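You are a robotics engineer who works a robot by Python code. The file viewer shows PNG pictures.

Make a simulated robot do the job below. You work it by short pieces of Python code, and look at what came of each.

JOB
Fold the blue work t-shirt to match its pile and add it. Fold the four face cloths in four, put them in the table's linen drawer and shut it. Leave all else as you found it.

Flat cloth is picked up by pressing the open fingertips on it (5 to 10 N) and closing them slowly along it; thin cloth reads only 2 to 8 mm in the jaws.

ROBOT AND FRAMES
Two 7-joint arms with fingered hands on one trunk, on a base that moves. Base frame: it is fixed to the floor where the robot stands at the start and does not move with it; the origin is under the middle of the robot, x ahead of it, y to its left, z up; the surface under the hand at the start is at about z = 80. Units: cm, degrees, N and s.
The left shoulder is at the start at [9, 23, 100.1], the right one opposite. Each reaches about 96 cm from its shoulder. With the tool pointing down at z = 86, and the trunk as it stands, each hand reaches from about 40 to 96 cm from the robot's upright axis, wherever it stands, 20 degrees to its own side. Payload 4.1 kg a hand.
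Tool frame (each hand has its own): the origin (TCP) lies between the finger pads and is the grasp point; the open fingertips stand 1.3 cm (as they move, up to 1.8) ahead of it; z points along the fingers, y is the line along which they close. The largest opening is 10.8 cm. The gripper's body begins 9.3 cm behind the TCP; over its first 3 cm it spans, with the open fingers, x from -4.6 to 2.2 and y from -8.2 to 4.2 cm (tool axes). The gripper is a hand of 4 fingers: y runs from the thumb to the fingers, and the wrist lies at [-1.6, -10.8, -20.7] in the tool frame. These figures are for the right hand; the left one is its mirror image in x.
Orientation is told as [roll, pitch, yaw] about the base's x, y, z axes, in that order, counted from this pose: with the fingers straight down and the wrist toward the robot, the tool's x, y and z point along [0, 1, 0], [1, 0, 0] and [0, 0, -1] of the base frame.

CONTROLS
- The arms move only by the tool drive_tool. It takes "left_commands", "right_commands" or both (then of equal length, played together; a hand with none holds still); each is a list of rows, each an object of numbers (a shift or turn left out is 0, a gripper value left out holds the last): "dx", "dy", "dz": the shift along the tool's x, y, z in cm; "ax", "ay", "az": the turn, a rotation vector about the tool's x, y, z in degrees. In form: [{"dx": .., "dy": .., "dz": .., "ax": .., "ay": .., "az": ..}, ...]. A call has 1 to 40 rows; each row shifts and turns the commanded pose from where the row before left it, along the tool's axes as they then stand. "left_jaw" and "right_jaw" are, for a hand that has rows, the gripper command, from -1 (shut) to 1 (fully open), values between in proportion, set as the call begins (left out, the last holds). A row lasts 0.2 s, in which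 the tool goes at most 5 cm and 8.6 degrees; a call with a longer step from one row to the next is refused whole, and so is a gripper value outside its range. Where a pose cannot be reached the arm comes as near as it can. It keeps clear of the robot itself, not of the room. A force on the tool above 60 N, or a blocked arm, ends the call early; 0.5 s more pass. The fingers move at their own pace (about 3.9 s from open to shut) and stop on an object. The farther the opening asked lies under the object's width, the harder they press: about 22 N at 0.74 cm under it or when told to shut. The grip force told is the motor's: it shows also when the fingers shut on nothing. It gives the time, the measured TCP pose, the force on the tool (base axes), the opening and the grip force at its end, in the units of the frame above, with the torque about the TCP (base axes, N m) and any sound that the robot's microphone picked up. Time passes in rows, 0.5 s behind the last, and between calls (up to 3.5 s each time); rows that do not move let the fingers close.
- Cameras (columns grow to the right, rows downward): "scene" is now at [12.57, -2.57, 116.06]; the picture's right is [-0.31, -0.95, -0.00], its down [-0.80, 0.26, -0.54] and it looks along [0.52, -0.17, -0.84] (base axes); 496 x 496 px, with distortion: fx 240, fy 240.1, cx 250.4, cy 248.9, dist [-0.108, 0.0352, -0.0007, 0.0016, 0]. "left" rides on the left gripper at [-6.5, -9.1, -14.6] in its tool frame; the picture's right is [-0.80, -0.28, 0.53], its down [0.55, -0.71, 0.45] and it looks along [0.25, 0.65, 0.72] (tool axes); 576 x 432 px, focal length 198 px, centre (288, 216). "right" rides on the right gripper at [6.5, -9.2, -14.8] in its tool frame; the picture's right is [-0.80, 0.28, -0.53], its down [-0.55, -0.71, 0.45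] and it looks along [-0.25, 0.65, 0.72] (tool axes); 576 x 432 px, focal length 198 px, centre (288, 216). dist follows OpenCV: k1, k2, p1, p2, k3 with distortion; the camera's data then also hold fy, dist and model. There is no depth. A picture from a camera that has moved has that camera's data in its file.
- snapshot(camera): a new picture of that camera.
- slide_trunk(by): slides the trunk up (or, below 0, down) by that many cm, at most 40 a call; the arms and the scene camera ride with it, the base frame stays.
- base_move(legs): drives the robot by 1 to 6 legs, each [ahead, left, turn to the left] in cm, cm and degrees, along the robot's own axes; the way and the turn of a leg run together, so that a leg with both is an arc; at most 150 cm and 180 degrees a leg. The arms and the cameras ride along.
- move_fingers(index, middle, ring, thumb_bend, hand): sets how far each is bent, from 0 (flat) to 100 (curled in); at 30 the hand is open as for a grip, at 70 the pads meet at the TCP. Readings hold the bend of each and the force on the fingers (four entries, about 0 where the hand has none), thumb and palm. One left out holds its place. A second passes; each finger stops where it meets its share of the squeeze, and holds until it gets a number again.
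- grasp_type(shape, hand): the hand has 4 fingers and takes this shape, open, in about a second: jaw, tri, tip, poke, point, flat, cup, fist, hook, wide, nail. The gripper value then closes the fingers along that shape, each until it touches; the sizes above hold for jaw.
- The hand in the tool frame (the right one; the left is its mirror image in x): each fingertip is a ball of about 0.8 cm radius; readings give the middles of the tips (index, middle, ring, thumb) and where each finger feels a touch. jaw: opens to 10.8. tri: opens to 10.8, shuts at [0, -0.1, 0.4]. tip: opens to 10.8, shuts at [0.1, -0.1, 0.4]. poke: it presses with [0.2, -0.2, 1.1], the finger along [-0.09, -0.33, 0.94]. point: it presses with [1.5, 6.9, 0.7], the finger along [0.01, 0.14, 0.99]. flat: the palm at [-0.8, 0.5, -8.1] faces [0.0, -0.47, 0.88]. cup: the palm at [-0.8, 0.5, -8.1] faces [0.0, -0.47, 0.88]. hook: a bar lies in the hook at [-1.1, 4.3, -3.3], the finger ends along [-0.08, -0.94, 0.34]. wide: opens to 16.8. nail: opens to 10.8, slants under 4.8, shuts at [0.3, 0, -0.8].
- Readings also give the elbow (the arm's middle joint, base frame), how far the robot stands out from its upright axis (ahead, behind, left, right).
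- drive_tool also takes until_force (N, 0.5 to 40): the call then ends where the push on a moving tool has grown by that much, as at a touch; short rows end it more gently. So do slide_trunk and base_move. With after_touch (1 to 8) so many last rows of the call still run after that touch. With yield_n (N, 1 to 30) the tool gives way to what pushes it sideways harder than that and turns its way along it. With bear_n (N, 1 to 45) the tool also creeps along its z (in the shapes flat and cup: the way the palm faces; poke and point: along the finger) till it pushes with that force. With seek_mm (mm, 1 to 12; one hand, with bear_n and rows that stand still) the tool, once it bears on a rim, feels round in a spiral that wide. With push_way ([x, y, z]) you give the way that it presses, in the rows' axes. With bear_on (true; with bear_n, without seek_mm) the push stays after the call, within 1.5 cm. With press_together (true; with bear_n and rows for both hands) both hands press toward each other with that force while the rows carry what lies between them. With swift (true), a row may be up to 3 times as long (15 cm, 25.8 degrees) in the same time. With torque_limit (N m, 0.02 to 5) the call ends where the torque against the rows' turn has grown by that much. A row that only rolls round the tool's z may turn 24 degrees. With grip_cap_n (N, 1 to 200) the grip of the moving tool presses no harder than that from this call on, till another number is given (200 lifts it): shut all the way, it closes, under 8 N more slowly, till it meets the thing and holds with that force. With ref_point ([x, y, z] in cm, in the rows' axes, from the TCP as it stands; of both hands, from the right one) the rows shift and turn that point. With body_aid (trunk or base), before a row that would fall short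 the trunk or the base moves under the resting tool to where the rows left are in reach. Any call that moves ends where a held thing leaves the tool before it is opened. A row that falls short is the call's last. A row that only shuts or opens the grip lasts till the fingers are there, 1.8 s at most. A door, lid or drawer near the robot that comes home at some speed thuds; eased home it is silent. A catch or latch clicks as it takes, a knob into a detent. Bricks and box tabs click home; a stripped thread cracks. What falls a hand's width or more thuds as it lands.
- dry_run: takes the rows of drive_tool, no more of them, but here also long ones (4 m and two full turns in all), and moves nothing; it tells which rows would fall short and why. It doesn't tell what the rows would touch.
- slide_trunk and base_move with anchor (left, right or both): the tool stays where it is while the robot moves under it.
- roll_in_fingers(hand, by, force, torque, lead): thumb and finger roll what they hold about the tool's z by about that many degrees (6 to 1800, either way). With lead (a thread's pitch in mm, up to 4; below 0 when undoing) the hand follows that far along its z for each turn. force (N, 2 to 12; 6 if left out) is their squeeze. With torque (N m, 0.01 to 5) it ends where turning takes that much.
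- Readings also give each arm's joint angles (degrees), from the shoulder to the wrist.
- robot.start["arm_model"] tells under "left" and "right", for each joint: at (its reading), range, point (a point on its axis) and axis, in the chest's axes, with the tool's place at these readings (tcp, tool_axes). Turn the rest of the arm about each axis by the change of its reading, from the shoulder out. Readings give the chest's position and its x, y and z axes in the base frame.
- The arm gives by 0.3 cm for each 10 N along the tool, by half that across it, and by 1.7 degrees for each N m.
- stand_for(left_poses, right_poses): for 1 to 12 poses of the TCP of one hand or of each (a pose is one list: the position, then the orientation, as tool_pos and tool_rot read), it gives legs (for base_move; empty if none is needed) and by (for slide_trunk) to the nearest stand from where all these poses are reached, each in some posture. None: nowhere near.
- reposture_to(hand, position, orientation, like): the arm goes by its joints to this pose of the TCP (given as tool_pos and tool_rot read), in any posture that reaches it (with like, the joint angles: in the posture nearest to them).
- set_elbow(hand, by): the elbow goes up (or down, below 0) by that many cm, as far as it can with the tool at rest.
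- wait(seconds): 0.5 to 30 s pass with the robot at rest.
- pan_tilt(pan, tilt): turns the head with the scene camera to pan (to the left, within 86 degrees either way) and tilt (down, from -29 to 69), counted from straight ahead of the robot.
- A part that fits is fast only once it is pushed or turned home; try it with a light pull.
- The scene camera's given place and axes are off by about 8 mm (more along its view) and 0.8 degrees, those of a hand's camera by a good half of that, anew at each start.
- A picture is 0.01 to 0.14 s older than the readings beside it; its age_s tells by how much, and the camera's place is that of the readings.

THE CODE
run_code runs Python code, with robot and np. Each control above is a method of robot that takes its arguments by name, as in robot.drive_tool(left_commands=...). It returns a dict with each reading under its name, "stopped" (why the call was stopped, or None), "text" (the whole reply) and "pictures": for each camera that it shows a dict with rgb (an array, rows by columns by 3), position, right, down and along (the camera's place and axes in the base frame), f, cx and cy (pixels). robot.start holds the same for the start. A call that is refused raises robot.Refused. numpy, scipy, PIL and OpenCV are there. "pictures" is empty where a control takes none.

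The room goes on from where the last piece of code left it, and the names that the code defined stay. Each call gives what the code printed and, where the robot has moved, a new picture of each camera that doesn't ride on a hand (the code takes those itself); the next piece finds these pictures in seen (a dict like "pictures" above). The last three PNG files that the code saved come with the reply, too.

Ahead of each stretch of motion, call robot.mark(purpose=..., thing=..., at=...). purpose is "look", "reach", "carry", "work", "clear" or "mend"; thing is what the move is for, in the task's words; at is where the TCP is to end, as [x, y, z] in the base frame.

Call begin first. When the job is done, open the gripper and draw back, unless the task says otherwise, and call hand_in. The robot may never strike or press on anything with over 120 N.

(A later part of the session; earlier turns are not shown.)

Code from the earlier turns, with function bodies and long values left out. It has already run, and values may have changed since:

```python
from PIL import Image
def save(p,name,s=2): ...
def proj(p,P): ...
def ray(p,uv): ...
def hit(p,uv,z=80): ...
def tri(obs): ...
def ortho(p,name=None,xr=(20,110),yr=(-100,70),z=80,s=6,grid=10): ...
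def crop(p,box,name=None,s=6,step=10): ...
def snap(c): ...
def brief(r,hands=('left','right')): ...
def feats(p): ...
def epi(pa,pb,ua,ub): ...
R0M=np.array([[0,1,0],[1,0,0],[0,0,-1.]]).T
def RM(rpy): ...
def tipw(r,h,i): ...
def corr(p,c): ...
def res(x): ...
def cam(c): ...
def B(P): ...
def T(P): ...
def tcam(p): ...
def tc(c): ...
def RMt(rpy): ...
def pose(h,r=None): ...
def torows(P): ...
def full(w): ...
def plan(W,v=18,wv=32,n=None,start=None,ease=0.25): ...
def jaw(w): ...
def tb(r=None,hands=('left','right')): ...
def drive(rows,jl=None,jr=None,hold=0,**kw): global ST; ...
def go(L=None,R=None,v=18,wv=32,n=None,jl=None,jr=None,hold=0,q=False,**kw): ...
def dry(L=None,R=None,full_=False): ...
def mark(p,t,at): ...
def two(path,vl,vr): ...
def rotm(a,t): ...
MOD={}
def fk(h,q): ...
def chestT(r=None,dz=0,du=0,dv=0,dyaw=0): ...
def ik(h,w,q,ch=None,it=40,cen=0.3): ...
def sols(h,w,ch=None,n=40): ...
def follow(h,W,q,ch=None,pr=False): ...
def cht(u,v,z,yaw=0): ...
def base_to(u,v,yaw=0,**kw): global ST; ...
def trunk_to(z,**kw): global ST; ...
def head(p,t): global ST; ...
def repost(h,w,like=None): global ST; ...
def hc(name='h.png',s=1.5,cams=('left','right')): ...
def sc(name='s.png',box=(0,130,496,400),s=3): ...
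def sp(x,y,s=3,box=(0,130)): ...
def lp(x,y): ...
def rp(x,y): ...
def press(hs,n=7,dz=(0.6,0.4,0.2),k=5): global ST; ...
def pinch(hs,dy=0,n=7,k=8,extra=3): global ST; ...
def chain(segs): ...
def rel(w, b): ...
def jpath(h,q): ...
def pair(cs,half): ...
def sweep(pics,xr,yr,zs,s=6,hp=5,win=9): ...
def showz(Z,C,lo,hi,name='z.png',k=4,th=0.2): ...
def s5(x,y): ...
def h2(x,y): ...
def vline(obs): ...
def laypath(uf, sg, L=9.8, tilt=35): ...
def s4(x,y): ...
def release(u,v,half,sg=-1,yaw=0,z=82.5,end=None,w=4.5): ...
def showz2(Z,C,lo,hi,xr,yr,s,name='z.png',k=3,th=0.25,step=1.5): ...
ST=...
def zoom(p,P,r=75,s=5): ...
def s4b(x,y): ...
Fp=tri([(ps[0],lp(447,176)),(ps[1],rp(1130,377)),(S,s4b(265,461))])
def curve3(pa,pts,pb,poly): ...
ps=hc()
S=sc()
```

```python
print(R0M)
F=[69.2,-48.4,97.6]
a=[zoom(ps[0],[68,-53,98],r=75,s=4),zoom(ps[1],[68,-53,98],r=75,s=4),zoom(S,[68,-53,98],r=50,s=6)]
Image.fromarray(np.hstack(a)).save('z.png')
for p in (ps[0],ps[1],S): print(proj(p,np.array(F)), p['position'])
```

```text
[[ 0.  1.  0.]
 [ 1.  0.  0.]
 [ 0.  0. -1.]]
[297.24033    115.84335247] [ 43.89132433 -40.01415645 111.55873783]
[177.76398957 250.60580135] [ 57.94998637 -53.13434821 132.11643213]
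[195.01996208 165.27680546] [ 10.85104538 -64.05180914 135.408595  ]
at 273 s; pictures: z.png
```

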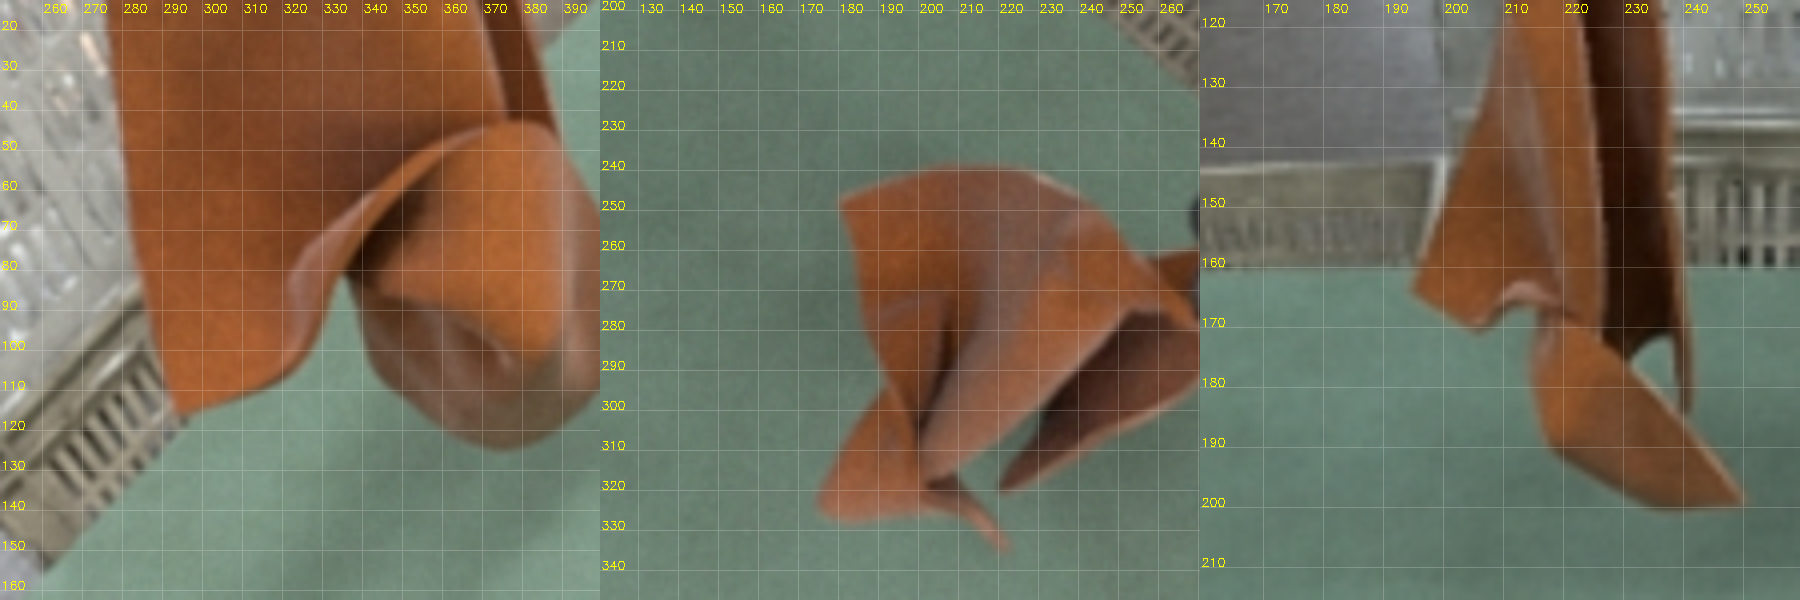

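```python
F,e=tri([(ps[0],(293.5,116.5)),(ps[1],(180,248)),(S,(195,164))]); print(F,e)
def plane_fit(Pa,Pb,Pc): 
    n=np.cross(Pb-Pa,Pc-Pa); return n/np.linalg.norm(n)
A1,e=tri([(ps[0],(317,104)),(S,(206,171))]); print('lower',A1,e,proj(ps[1],A1))
A2,e=tri([(ps[0],(283,75)),(S,(201,149))]); print('upper',A2,e,proj(ps[1],A2))
e1=np.array([70.8,-49.8,100.2])-[69.2,-48.4,97.6]; e1/=np.linalg.norm(e1)
e2=np.array([69.4,-50.5,96])-[69.2,-48.4,97.6]; e2/=np.linalg.norm(e2)
print(e1,e2,np.cross(e1,e2))
for rpy in ([-50,0,0],[-50,0,10],[-50,10,10],[-45,15,10]):
    M=RM(rpy); print(rpy,'x',M[:,0].round(2),'y',M[:,1].round(2),'z',M[:,2].round(2))
    print(ik('left',[70.3,-50.7,98]+rpy,ST['left_joint angles']))
print(MOD['left']['lo'],MOD['left']['hi'])
```

```text
[ 69.82 -48.25  97.56] [array([ 0.8, -0.5]), array([-0.1, -0.7]), array([-0.1,  0.1])]
lower [ 68.45 -51.4   96.68] [array([2.1, 2.1]), array([-0.2, -1.4])] [188.80058381 267.19266658]
upper [ 71.24 -50.31 101.59] [array([1.4, 1. ]), array([-0.3, -0.7])] [201.87605456 240.08814129]
[ 0.47639307 -0.41684393  0.77413873] [ 0.07553896 -0.79315905 -0.60431166] [ 0.8659188   0.34636752 -0.34636752]
[-50, 0, 0] x [ 0.    0.64 -0.77] y [1. 0. 0.] z [ 0.   -0.77 -0.64]
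(array([ 47.24960135,  51.17020278, -41.05685431, 102.65826187,
        64.33663971, -43.22928652,  69.40331411]), np.float64(7.399894023036843e-14), np.float64(41.341738125515505), array([ 31.36215703, -15.18398652, 103.5973981 ]))
[-50, 0, 10] x [-0.11  0.63 -0.77] y [0.98 0.17 0.  ] z [ 0.13 -0.75 -0.64]
(array([ 44.00876345,  49.23430225, -40.45876403, 107.22830941,
        45.99373847, -47.42510354,  87.37793305]), np.float64(1.937213413311984e-14), np.float64(36.771690587564336), array([ 30.52465677, -15.66926953, 101.40931588]))
[-50, 10, 10] x [-0.24  0.61 -0.75] y [ 0.97  0.17 -0.17] z [ 0.02 -0.77 -0.63]
(array([ 48.79156274,  50.69113378, -42.09469755, 104.35383308,
        58.51168472, -51.75177273,  87.44222544]), np.float64(6.005827835791669e-14), np.float64(39.64616692293063), array([ 32.06340919, -15.65342593, 104.07231381]))
[-45, 15, 10] x [-0.3   0.66 -0.68] y [ 0.95  0.17 -0.26] z [-0.06 -0.73 -0.68]
(array([ 54.29044179,  51.32501597, -45.32064082, 101.66354567,
        65.2623757 , -57.37141377,  85.9823126 ]), np.float64(4.044235878960253e-14), np.float64(42.33645432867529), array([ 33.80772139, -16.2121699 , 106.79786378]))
[ -66.  -23. -147.    2. -164. -115. -172.] [170. 147. 147. 144. 164. 115. 172.]
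at 273 s; pictures: none, as the robot has not moved
```

```python
G=np.array([69.6,-50.5,98.7]); O=[-55,20,0]; zz=RM(O)[:,2]
W=[[64,-38.5,101,-30,10,-7],list(G-8*zz)+[-52,19,0],list(G-4.5*zz)+O]
r=dry(L=W+[list(G)+O])
if 'every row' in r['text']:
    mark('reach','orange face cloth',G)
    go(L=W,jl=3.6)
    ps=hc(); S=sc()
    a=[zoom(ps[0],G,r=75,s=4),zoom(ps[1],G,r=75,s=4),zoom(S,G,r=50,s=6)]
    Image.fromarray(np.hstack(a)).save('z.png')
    for p in (ps[0],ps[1],S): print(proj(p,np.array(F)),proj(p,G))
```

```text
every row is in reach
left fingertips at the last pose, as now bent (base frame): [[76.9, -43.5, 98.3], [76.3, -42.5, 96.9], [75.7, -41.3, 95.8], [72.3, -43.4, 99.2]]
t 276.2 stopped: None base [3.78, -64.08, 6.0] chest 117.0
  left [70.5, -47.0, 101.2, -54.7, 20.2, 0.1] F [0.1, -0.3, 1.1] open 3.55 grip 0.0 ff [0.1, 0.0, 0.0, 0.1, 0.0, 0.0] q [55, 55, -39, 93, 91, -57, 67] elb [33.0, -15.0, 109.0]
  ! left joints allow a turn about the tool's z of: [100.0, -100.0]
[286.66100449 268.06461674] [308.85078227 266.74602759]
[179.87703774 247.25127597] [191.6439028  254.61415267]
[194.70458372 164.29792287] [201.95581998 161.0635675 ]
at 276 s; pictures: scene, h.png, s.png, z.png
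```

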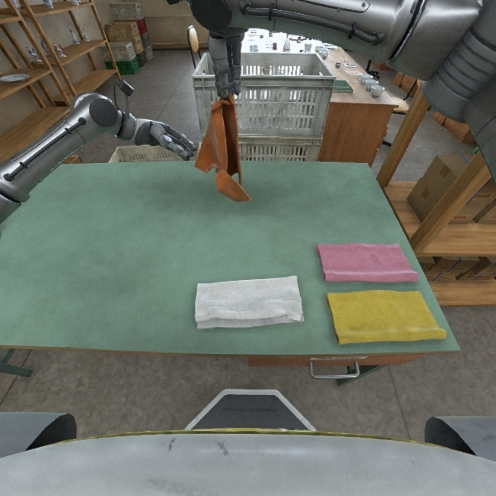

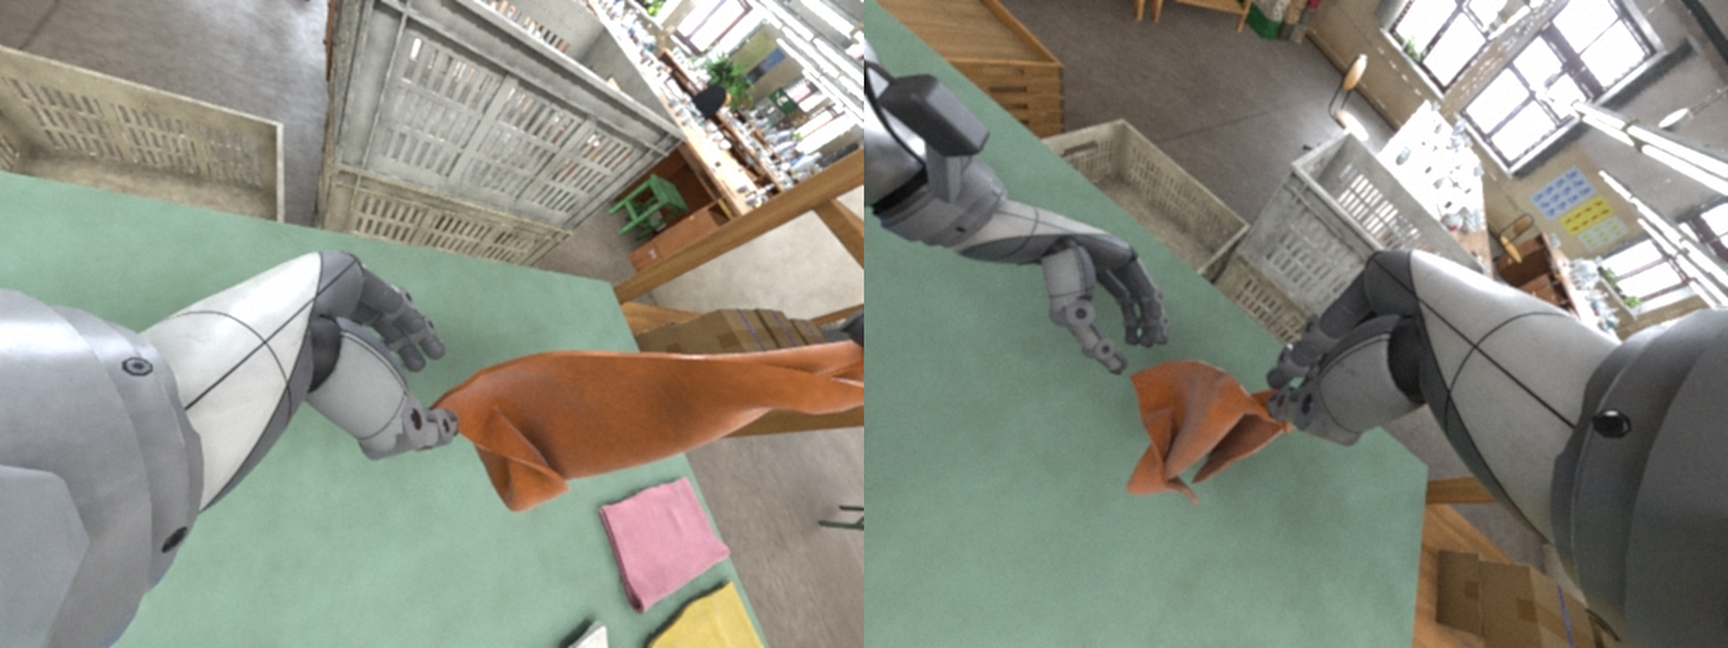

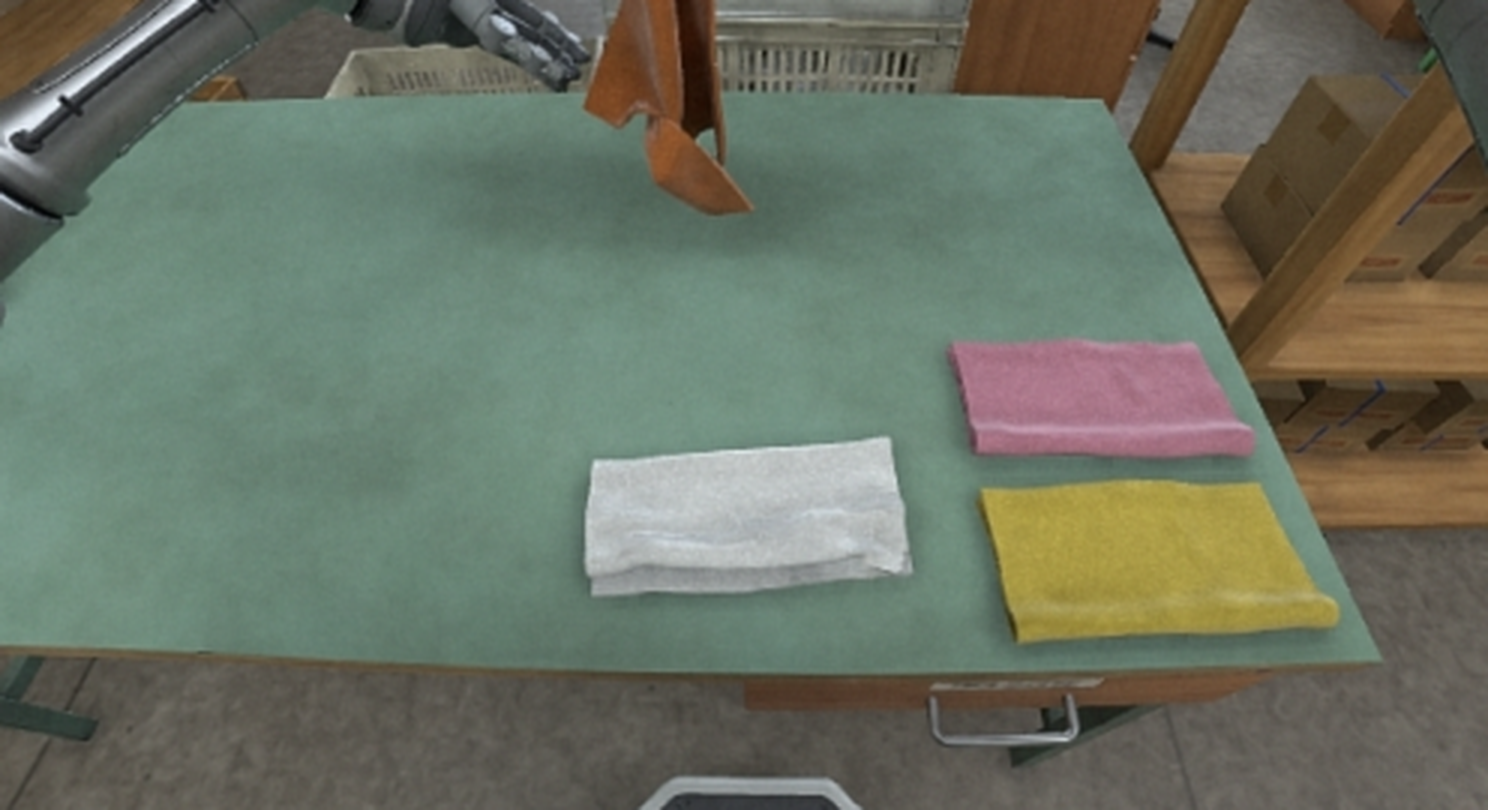

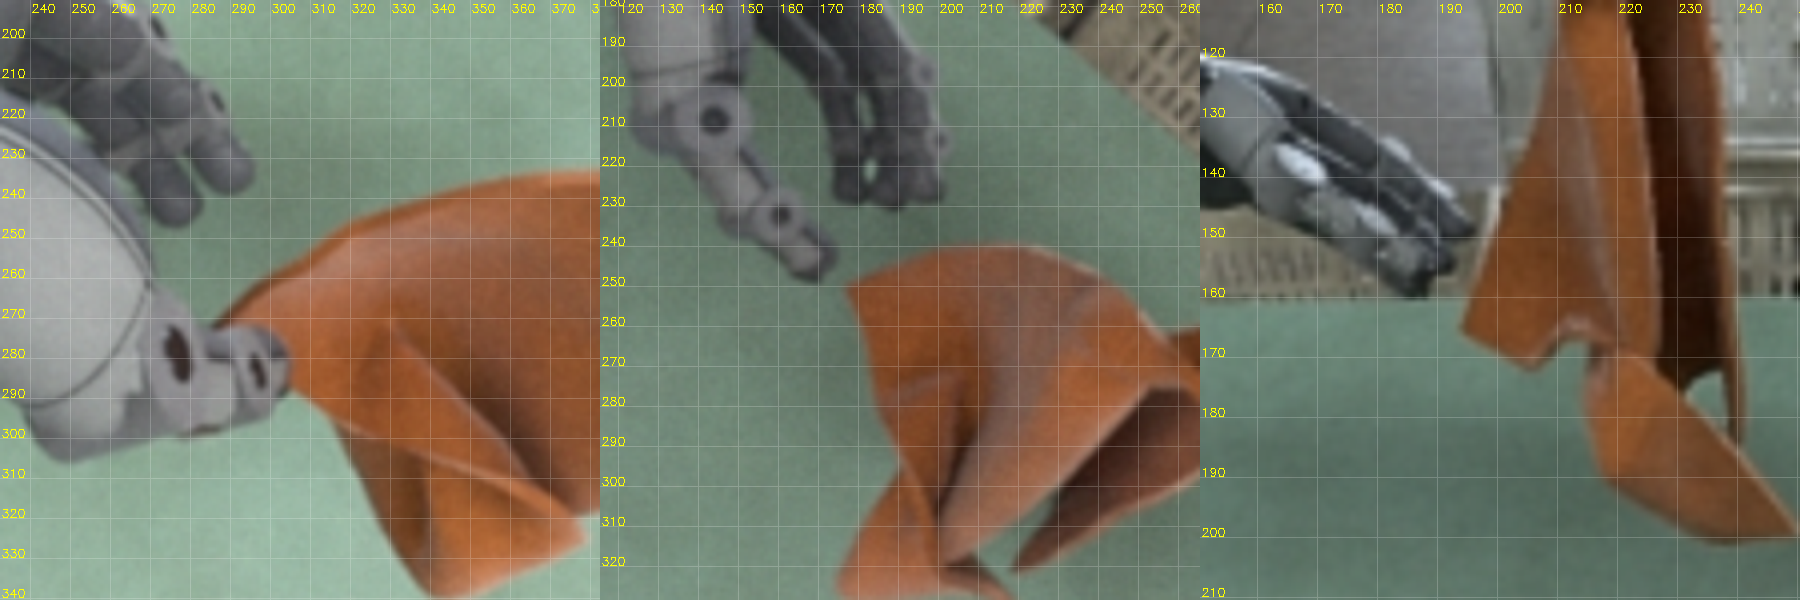

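```python
F,e=tri([(ps[1],(177,250)),(S,(193.7,165.3))]); print(F,e,proj(ps[0],F))
P=pose('left'); M=RM(P[3:])
print('F tool',M.T@(F-P[:3]))
for i in range(4):
    t=T(tipw(ST,'left',i)); print(i,t.round(1),[proj(p,t).round(1) for p in (ps[0],ps[1],S)])
for uvr,uvs in (((201,241),(200.5,149)),((184,266),(204,172))):
    X,e=tri([(ps[1],uvr),(S,uvs)]); print(X,e,proj(ps[0],X),'tool',(M.T@(X-P[:3])).round(1))
```

```text
[ 69.15 -48.18  97.68] [array([-0.6, -0.2]), array([ 0.3, -0. ])] [287.37485754 273.95588325]
F tool [ 2.3274929  -0.02933696  3.14837374]
0 [ 73.1 -47.7 100.7] [array([290.2, 231.5]), array([195.2, 224. ]), array([192.8, 148. ])]
1 [ 72.5 -46.7  99.3] [array([277.2, 240.4]), array([186.3, 225.8]), array([189.9, 153.6])]
2 [ 72.1 -45.4  98.2] [array([262.9, 247.5]), array([176.6, 225.2]), array([185.7, 157.9])]
3 [ 68.  -47.1 101.8] [array([297.7, 280.5]), array([167.3, 241.8]), array([186.7, 154.4])]
[ 71.07 -50.3  101.5 ] [array([-0.1, -0. ]), array([0., 0.])] [318.2821559  247.29124196] tool [-2.4  0.5  2.4]
[ 68.39 -50.76  95.96] [array([0.5, 0.2]), array([-0.3,  0.1])] [301.10453796 281.03637804] tool [ 2.4 -0.2  6.3]
at 276 s; pictures: none, as the robot has not moved
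```

```python
G=P[:3]+M@np.array([0.3,0.1,4.2])
mark('reach','orange face cloth',G)
go(L=[list(G)+list(P[3:])],n=4,q=True)
ST=robot.drive_tool(left_commands=[{'dx':0}]*3,left_jaw=-1); tb()
ps=hc(); S=sc(box=(100,60,400,260),s=4)
a=[zoom(ps[0],G,r=75,s=4),zoom(ps[1],G,r=75,s=4),zoom(S,G,r=50,s=6)]
Image.fromarray(np.hstack(a)).save('z.png')
```

```text
t 280.4 stopped: None base [3.78, -64.08, 6.0] chest 117.0
  left [69.7, -50.2, 98.6, -54.7, 20.2, 0.1] F [0.2, 0.9, 1.2] open 0.0 grip 22.1 ff [0.0, 0.1, 0.0, 0.0, 0.1, 0.1] q [54, 52, -42, 96, 85, -54, 71] elb [33.0, -16.0, 107.0]
  right [67.9, -58.1, 117.0, 0.1, -0.2, 8.0] F [0.9, 0.1, -1.7] open 0.0 grip 21.6 ff [0.0, 0.1, 0.1, 0.1, 0.0, 0.1] q [100, 32, -67, 90, 68, -86, 71] elb [43.0, -92.0, 129.0]
  ! left joints allow a turn about the tool's z of: [100.0, -110.0]
at 281 s; pictures: scene, h.png, s.png, z.png
```

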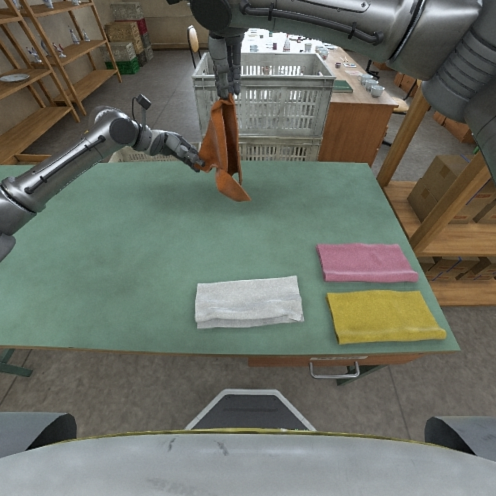

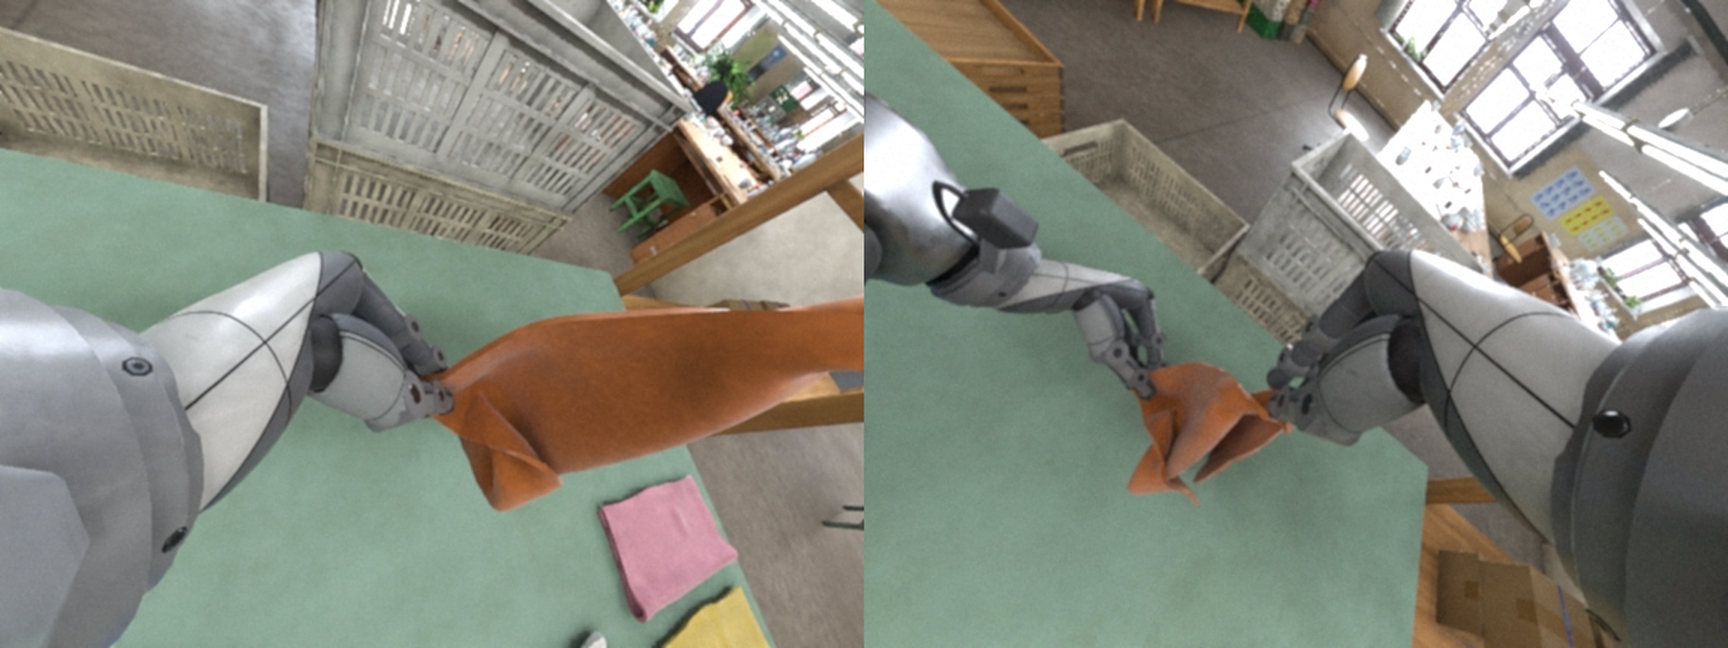

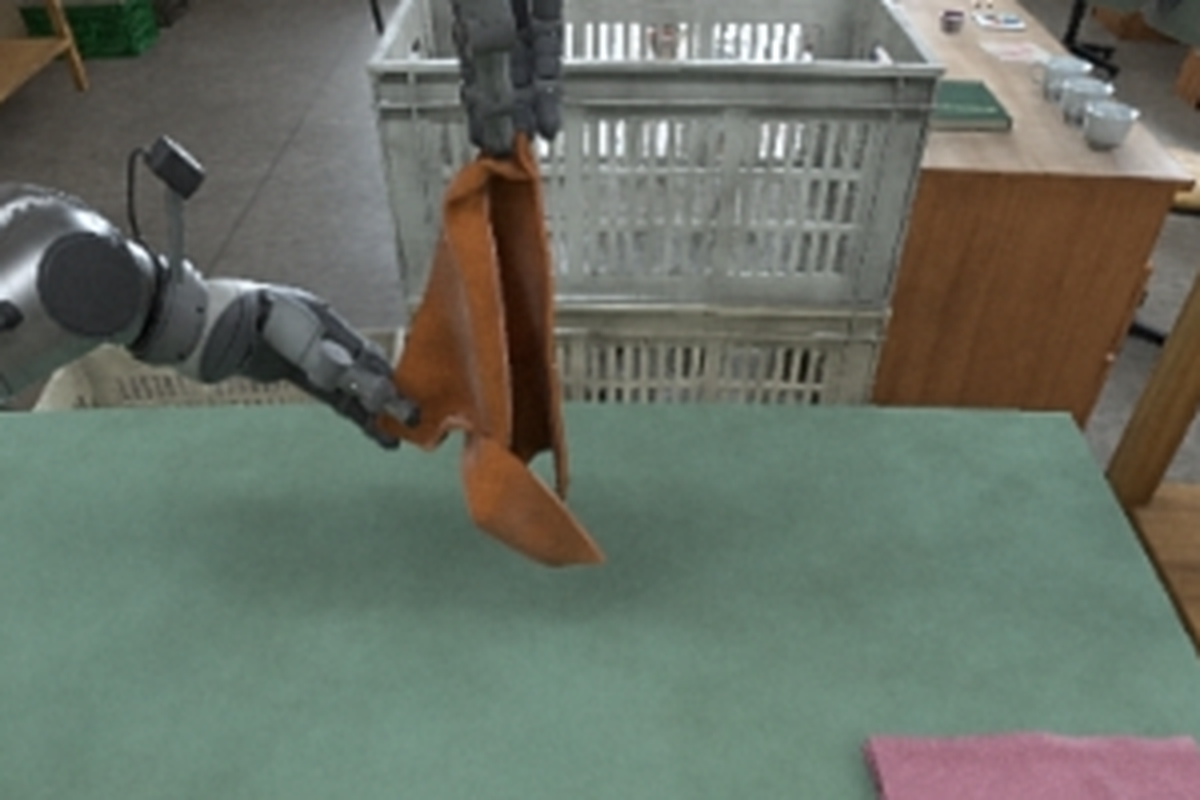

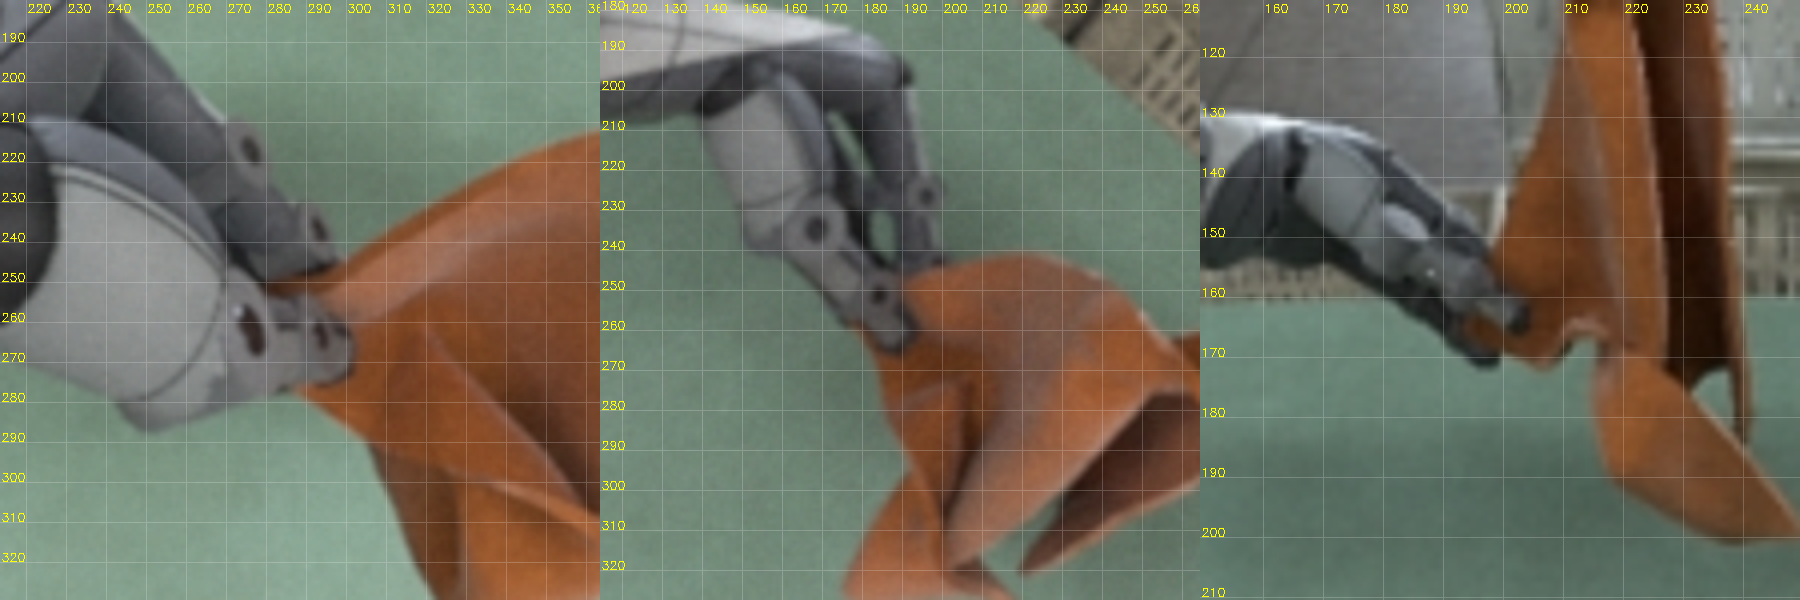

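```python
L=[[68.5,-48.4,102.3,-37,13,0],[66.2,-48.0,106.1,-18,6,0],[63,-49.5,110,0,0,0]]
R=[[67.5,-62.8,116.7,0,0,5],[65.8,-67.2,113.9,0,0,2],[63,-70.3,110,0,0,0]]
r=dry(L,R)
if 'every row' in r['text']:
    mark('work','orange face cloth',L[-1])
    go(L=L,R=R,v=14,hold=2)
    ps=hc(); S=sc(box=(100,80,400,280),s=4)
```

```text
every row is in reach
left fingertips at the last pose, as now bent (base frame): [[68.2, -43.4, 109.5], [68.0, -41.8, 109.5], [67.5, -39.8, 109.9], [66.7, -42.6, 109.6]]
right fingertips at the last pose, as now bent (base frame): [[70.4, -62.3, 109.5], [70.3, -64.5, 109.6], [70.3, -65.9, 110.0], [69.0, -63.2, 109.6]]
t 284.6 stopped: None base [3.78, -64.08, 6.0] chest 117.07
  left [63.0, -49.4, 110.0, -0.1, 0.0, -0.1] F [-0.5, 0.5, -0.4] open 0.0 grip 21.9 ff [0.0, 0.0, 0.0, 0.0, 0.0, 0.0] q [79, 57, -58, 118, 62, -90, 75] elb [37.0, -18.0, 121.0]
  right [62.9, -70.2, 110.0, 0.0, 0.0, 0.1] F [1.0, -0.5, 1.0] open 0.0 grip 21.6 ff [0.0, 0.0, 0.1, 0.1, 0.1, 0.0] q [89, 48, -68, 115, 63, -89, 84] elb [40.0, -104.0, 125.0]
  ! left joints allow a turn about the tool's z of: [210.0, -50.0]
  ! right joints allow a turn about the tool's z of: [60.0, -160.0]
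at 286 s; pictures: scene, h.png, s.png
```

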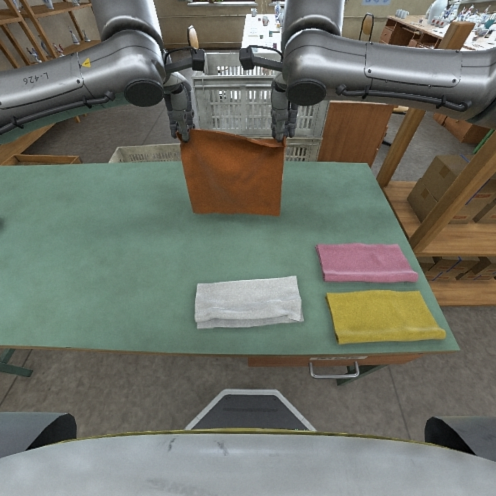

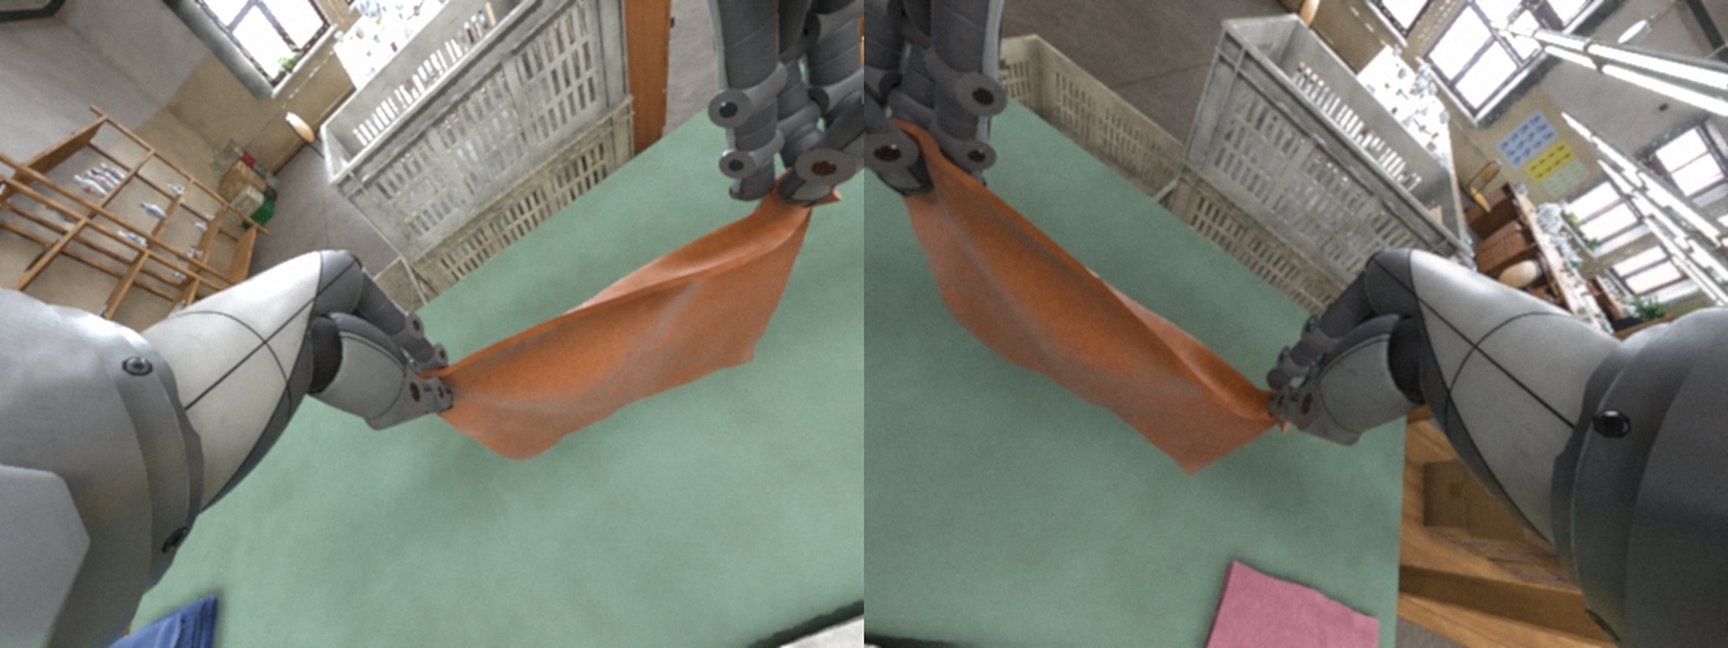

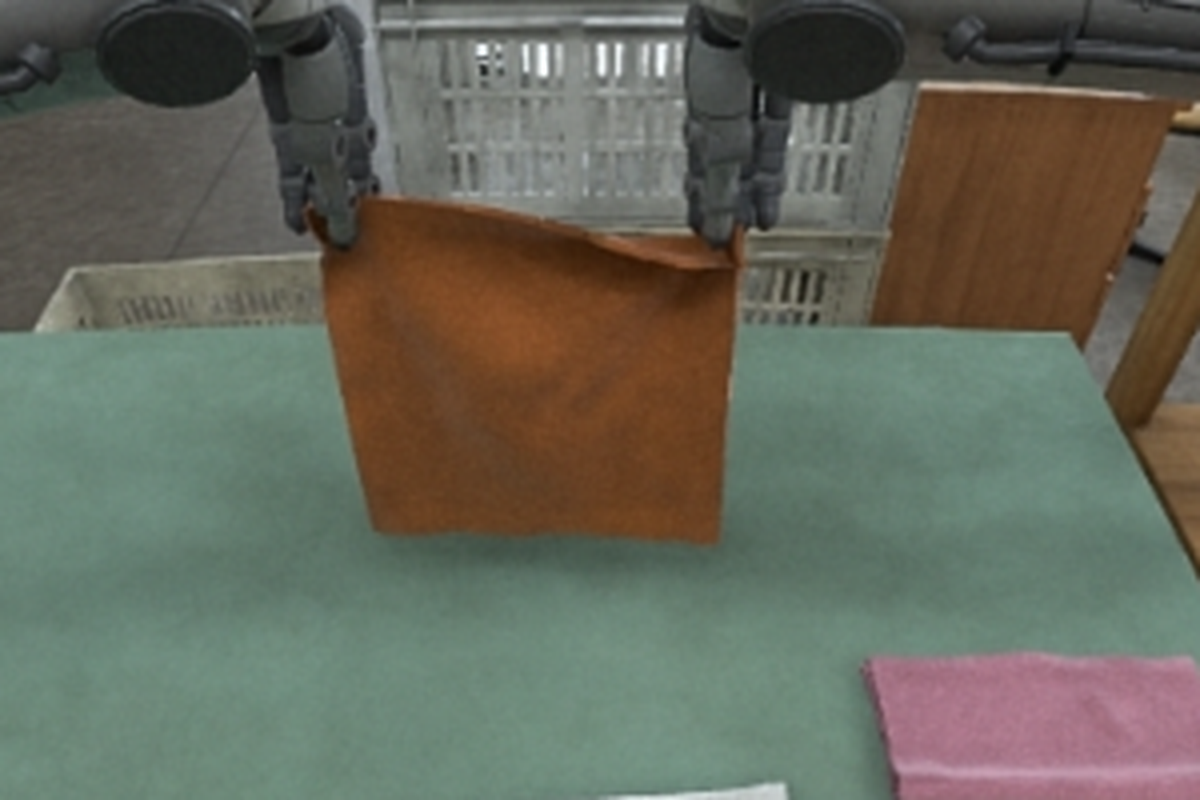

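```python
bx=(100,80)
BL,e=tri([(S,sp(374,532,4,bx)),(ps[1],rp(950,316))]); print('BL',BL,e,proj(ps[0],BL)*1.5)
BR,e=tri([(S,sp(719,543,4,bx)),(ps[1],rp(1190,473)),(ps[0],lp(752,360))]); print('BR',BR,e)
print('BL by S only', [hit(S,[sp(374,532,4,bx)],z) for z in (85,86,87)])
TR,e=tri([(S,sp(737,266,4,bx)),(ps[0],lp(840,198))]); print('TR',TR,e)
a=[zoom(ps[0],[63,-70,109],r=60,s=5),zoom(ps[1],[63,-49,109],r=60,s=5),zoom(S,[63,-60,100],r=60,s=5)]
Image.fromarray(np.hstack(a)).save('z.png')
```

```text
BL [ 63.   -45.52  86.62] [array([-4.8, -2.6]), array([9.4, 9. ])] [505.35994162 454.04565266]
BR [ 60.55 -72.18  86.88] [array([-0.5,  0.1]), array([ 1. , -0.6]), array([1.1, 0.6])]
BL by S only [array([[ 63.58, -46.58,  85.  ]]), array([[ 62.53, -46.93,  86.  ]]), array([[ 61.49, -47.28,  87.  ]])]
TR [ 61.12 -71.44 108.  ] [array([ 0.2, -0.2]), array([-0.7,  1. ])]
at 286 s; pictures: z.png
```

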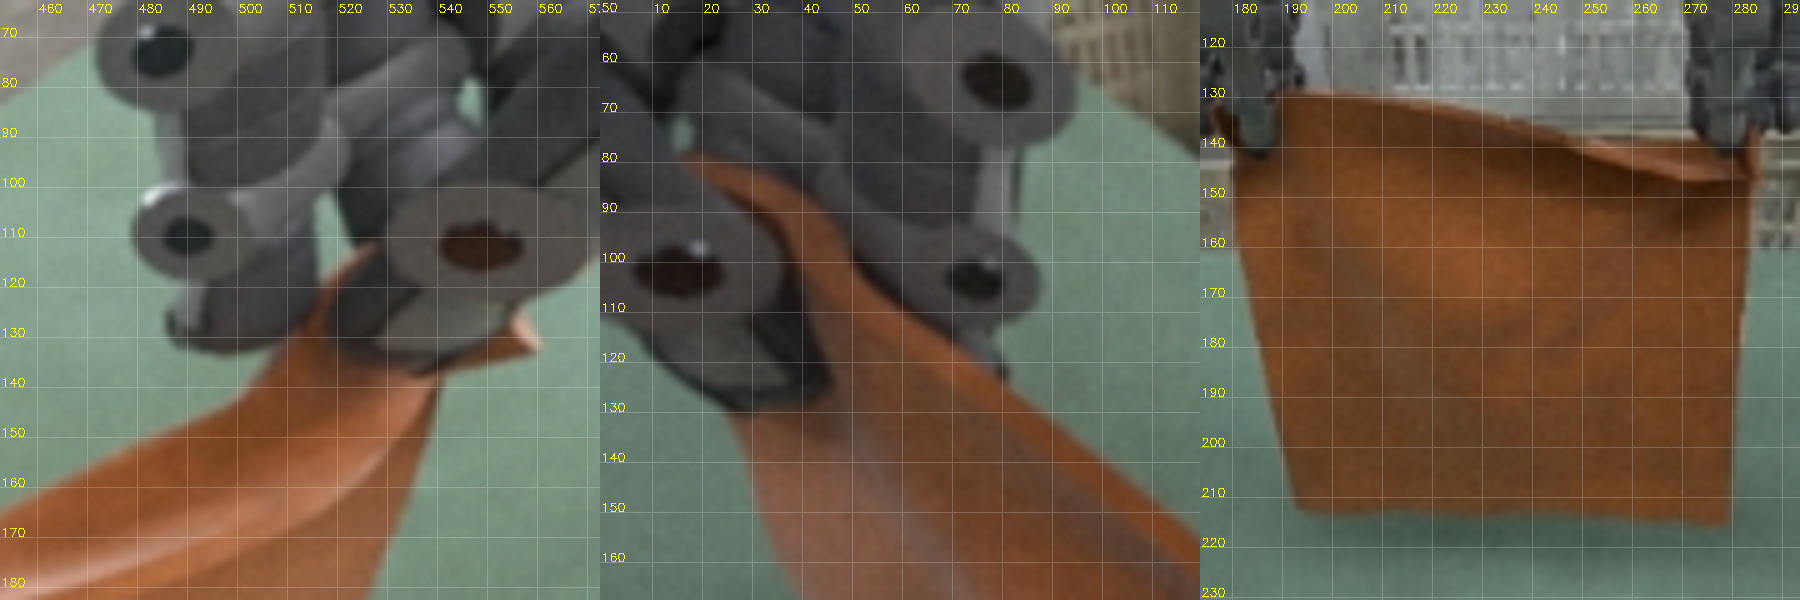

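```python
vl,vr=-53.4,-74.4
p1=[(52,108.5,0),(48.2,106,4),(49.5,103,10),(53,100.2,14),(58,95.5,14),(62.3,90.5,5)]
p2=[(59.5,91,-12),(55,88.8,-24),(51.2,85.5,-30),(49.5,83,-30)]
L1,R1=two(p1,vl,vr); L2,R2=two(p2,vl,vr)
r=dry(L1+L2,R1+R2)
print(follow('left',[pose('left')]+L1+L2,ST['left_joint angles'],pr=True))
print(follow('right',[pose('right')]+R1+R2,ST['right_joint angles'],pr=True))
```

```text
every row is in reach
left fingertips at the last pose, as now bent (base frame): [[55.6, -48.8, 82.7], [55.1, -46.5, 82.6], [54.7, -45.2, 83.0], [54.4, -48.0, 82.2]]
right fingertips at the last pose, as now bent (base frame): [[57.7, -67.8, 82.8], [57.6, -70.0, 82.7], [57.4, -71.4, 83.0], [56.4, -68.7, 82.1]]
    [62.969113623509614, -49.38095209156599, 109.98, -0.10000000000000002, 0.0, -0.09999999999999892] [84, 58, -64, 118, 64, -86, 77] 0.0 [37.0, -18.0, 124.0]
    [52.0, -53.4, 108.5, 0.0, 0.0, 0.0] [92, 61, -73, 138, 66, -88, 98] 0.0 [36.0, -18.0, 128.0]
    [48.2, -53.4, 106.0, 0.0, 4.0, 0.0] [95, 62, -79, 143, 68, -86, 103] 0.0 [35.0, -18.0, 129.0]
    [49.5, -53.4, 103.0, 0.0, 10.0, 0.0] [95, 61, -83, 137, 71, -81, 99] 0.0 [36.0, -18.0, 129.0]
    [53.0, -53.4, 100.2, 0.0, 14.0, 0.0] [94, 58, -86, 129, 73, -76, 93] 0.0 [37.0, -19.0, 128.0]
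    [58.0, -53.4, 95.5, 0.0, 14.0, 0.0] [90, 54, -90, 119, 68, -71, 89] 0.0 [39.0, -21.0, 125.0]
    [62.3, -53.4, 90.5, 0.0, 5.0, 0.0] [84, 51, -93, 114, 51, -68, 94] 0.0 [40.0, -22.0, 121.0]
    [59.5, -53.4, 91.0, 0.0, -12.0, 0.0] [77, 53, -96, 126, 23, -77, 107] 0.0 [38.0, -19.0, 117.0]
    [55.0, -53.4, 88.8, 0.0, -24.0, 0.0] [67, 50, -99, 131, -1, -90, 112] 0.0 [37.0, -19.0, 111.0]
    [51.2, -53.4, 85.5, 0.0, -30.0, 0.0] [55, 47, -98, 131, -18, -96, 109] 0.0 [34.0, -19.0, 103.0]
    [49.5, -53.4, 83.0, 0.0, -30.0, 0.0] [46, 45, -94, 129, -24, -95, 104] 0.0 [31.0, -18.0, 98.0]
(1, np.float64(0.0))
    [62.90196072316917, -70.2419321857029, 110.03, 0.0, 0.0, 0.10000000000000163] [93, 50, -73, 115, 65, -85, 86] 0.0 [40.0, -104.0, 127.0]
    [52.0, -74.4, 108.5, 0.0, 0.0, 0.0] [96, 62, -78, 138, 66, -85, 99] 0.0 [35.0, -110.0, 130.0]
    [48.2, -74.4, 106.0, 0.0, 4.0, 0.0] [98, 63, -82, 143, 68, -83, 104] 0.0 [35.0, -110.0, 131.0]
    [49.5, -74.4, 103.0, 0.0, 10.0, 0.0] [97, 62, -86, 138, 71, -79, 100] 0.0 [36.0, -109.0, 130.0]
    [53.0, -74.4, 100.2, 0.0, 14.0, 0.0] [95, 59, -88, 129, 73, -75, 94] 0.0 [37.0, -108.0, 129.0]
    [58.0, -74.4, 95.5, 0.0, 14.0, 0.0] [91, 54, -91, 119, 68, -70, 90] 0.0 [39.0, -107.0, 126.0]
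    [62.3, -74.4, 90.5, 0.0, 5.0, 0.0] [84, 51, -94, 115, 51, -67, 94] 0.0 [40.0, -106.0, 121.0]
    [59.5, -74.4, 91.0, 0.0, -12.0, 0.0] [78, 53, -97, 126, 23, -77, 108] 0.0 [38.0, -108.0, 118.0]
    [55.0, -74.4, 88.8, 0.0, -24.0, 0.0] [67, 50, -99, 131, -1, -90, 113] 0.0 [37.0, -109.0, 111.0]
    [51.2, -74.4, 85.5, 0.0, -30.0, 0.0] [55, 47, -99, 131, -18, -96, 110] 0.0 [34.0, -109.0, 103.0]
    [49.5, -74.4, 83.0, 0.0, -30.0, 0.0] [46, 45, -94, 129, -24, -95, 105] 0.0 [31.0, -109.0, 99.0]
(1, np.float64(0.0))
at 286 s; pictures: scene
```

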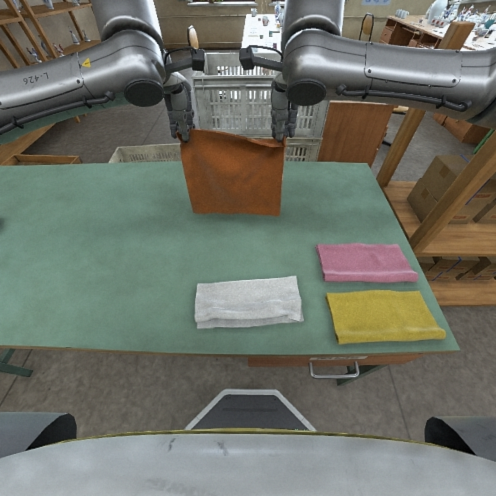

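```python
mark('carry','orange face cloth',[49,-53.4,110])
base_to(-16.5,-68.1,0); tb()
p1=[(48.3,106,3),(49.5,103,9),(53,100.2,13),(58,95.5,12),(62.3,90.5,3)]
L1,R1=two(p1,vl,vr); L2,R2=two(p2,vl,vr)
r=dry(L1+L2,R1+R2)
if 'every row' in r['text']:
    mark('work','orange face cloth',L1[-1])
    go(L=L1,R=R1,v=12)
    ps=hc(); S=sc(box=(130,120,400,300),s=5)
```

```text
leg [-13.4  -4.    0.1] base(table) [-16.4 -68. ] 0.1 None
t 288.2 stopped: None base [-9.04, -69.37, 6.2] chest 117.07
  left [49.5, -53.4, 109.9, -0.1, 0.0, -0.1] F [-1.0, -0.8, 0.3] open 0.0 grip 21.9 ff [0.1, 0.0, 0.0, 0.0, 0.1, 0.0] q [79, 57, -58, 118, 62, -90, 75] elb [23.0, -22.0, 121.0]
  right [49.5, -74.3, 110.0, 0.0, 0.0, 0.1] F [0.1, -0.3, 0.8] open 0.0 grip 21.8 ff [0.1, 0.1, 0.0, 0.0, 0.0, 0.0] q [89, 48, -68, 114, 63, -89, 84] elb [27.0, -108.0, 125.0]
every row is in reach
left fingertips at the last pose, as now bent (base frame): [[55.5, -48.8, 82.8], [55.1, -46.5, 82.7], [54.6, -45.1, 83.0], [54.3, -48.0, 82.2]]
right fingertips at the last pose, as now bent (base frame): [[57.6, -67.8, 82.8], [57.5, -70.0, 82.7], [57.4, -71.4, 83.0], [56.3, -68.7, 82.1]]
t 291.8 stopped: None base [-9.04, -69.37, 6.2] chest 116.91
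  left [62.2, -53.4, 90.6, 0.3, 3.1, -0.1] F [0.8, -2.1, -1.7] open 0.0 grip 21.4 ff [0.1, 0.0, 0.0, 0.1, 0.0, 0.1] q [70, 41, -68, 86, 49, -70, 63] elb [27.0, -29.0, 111.0]
  right [62.2, -74.4, 90.5, -0.2, 3.2, 0.0] F [0.0, -0.6, -0.1] open 0.0 grip 21.8 ff [0.0, 0.1, 0.0, 0.0, 0.0, 0.0] q [77, 34, -77, 82, 52, -69, 72] elb [29.0, -102.0, 114.0]
  ! left joints allow a turn about the tool's z of: [90.0, -40.0]
  ! right joints allow a turn about the tool's z of: [40.0, -90.0]
at 292 s; pictures: scene, h.png, s.png
```

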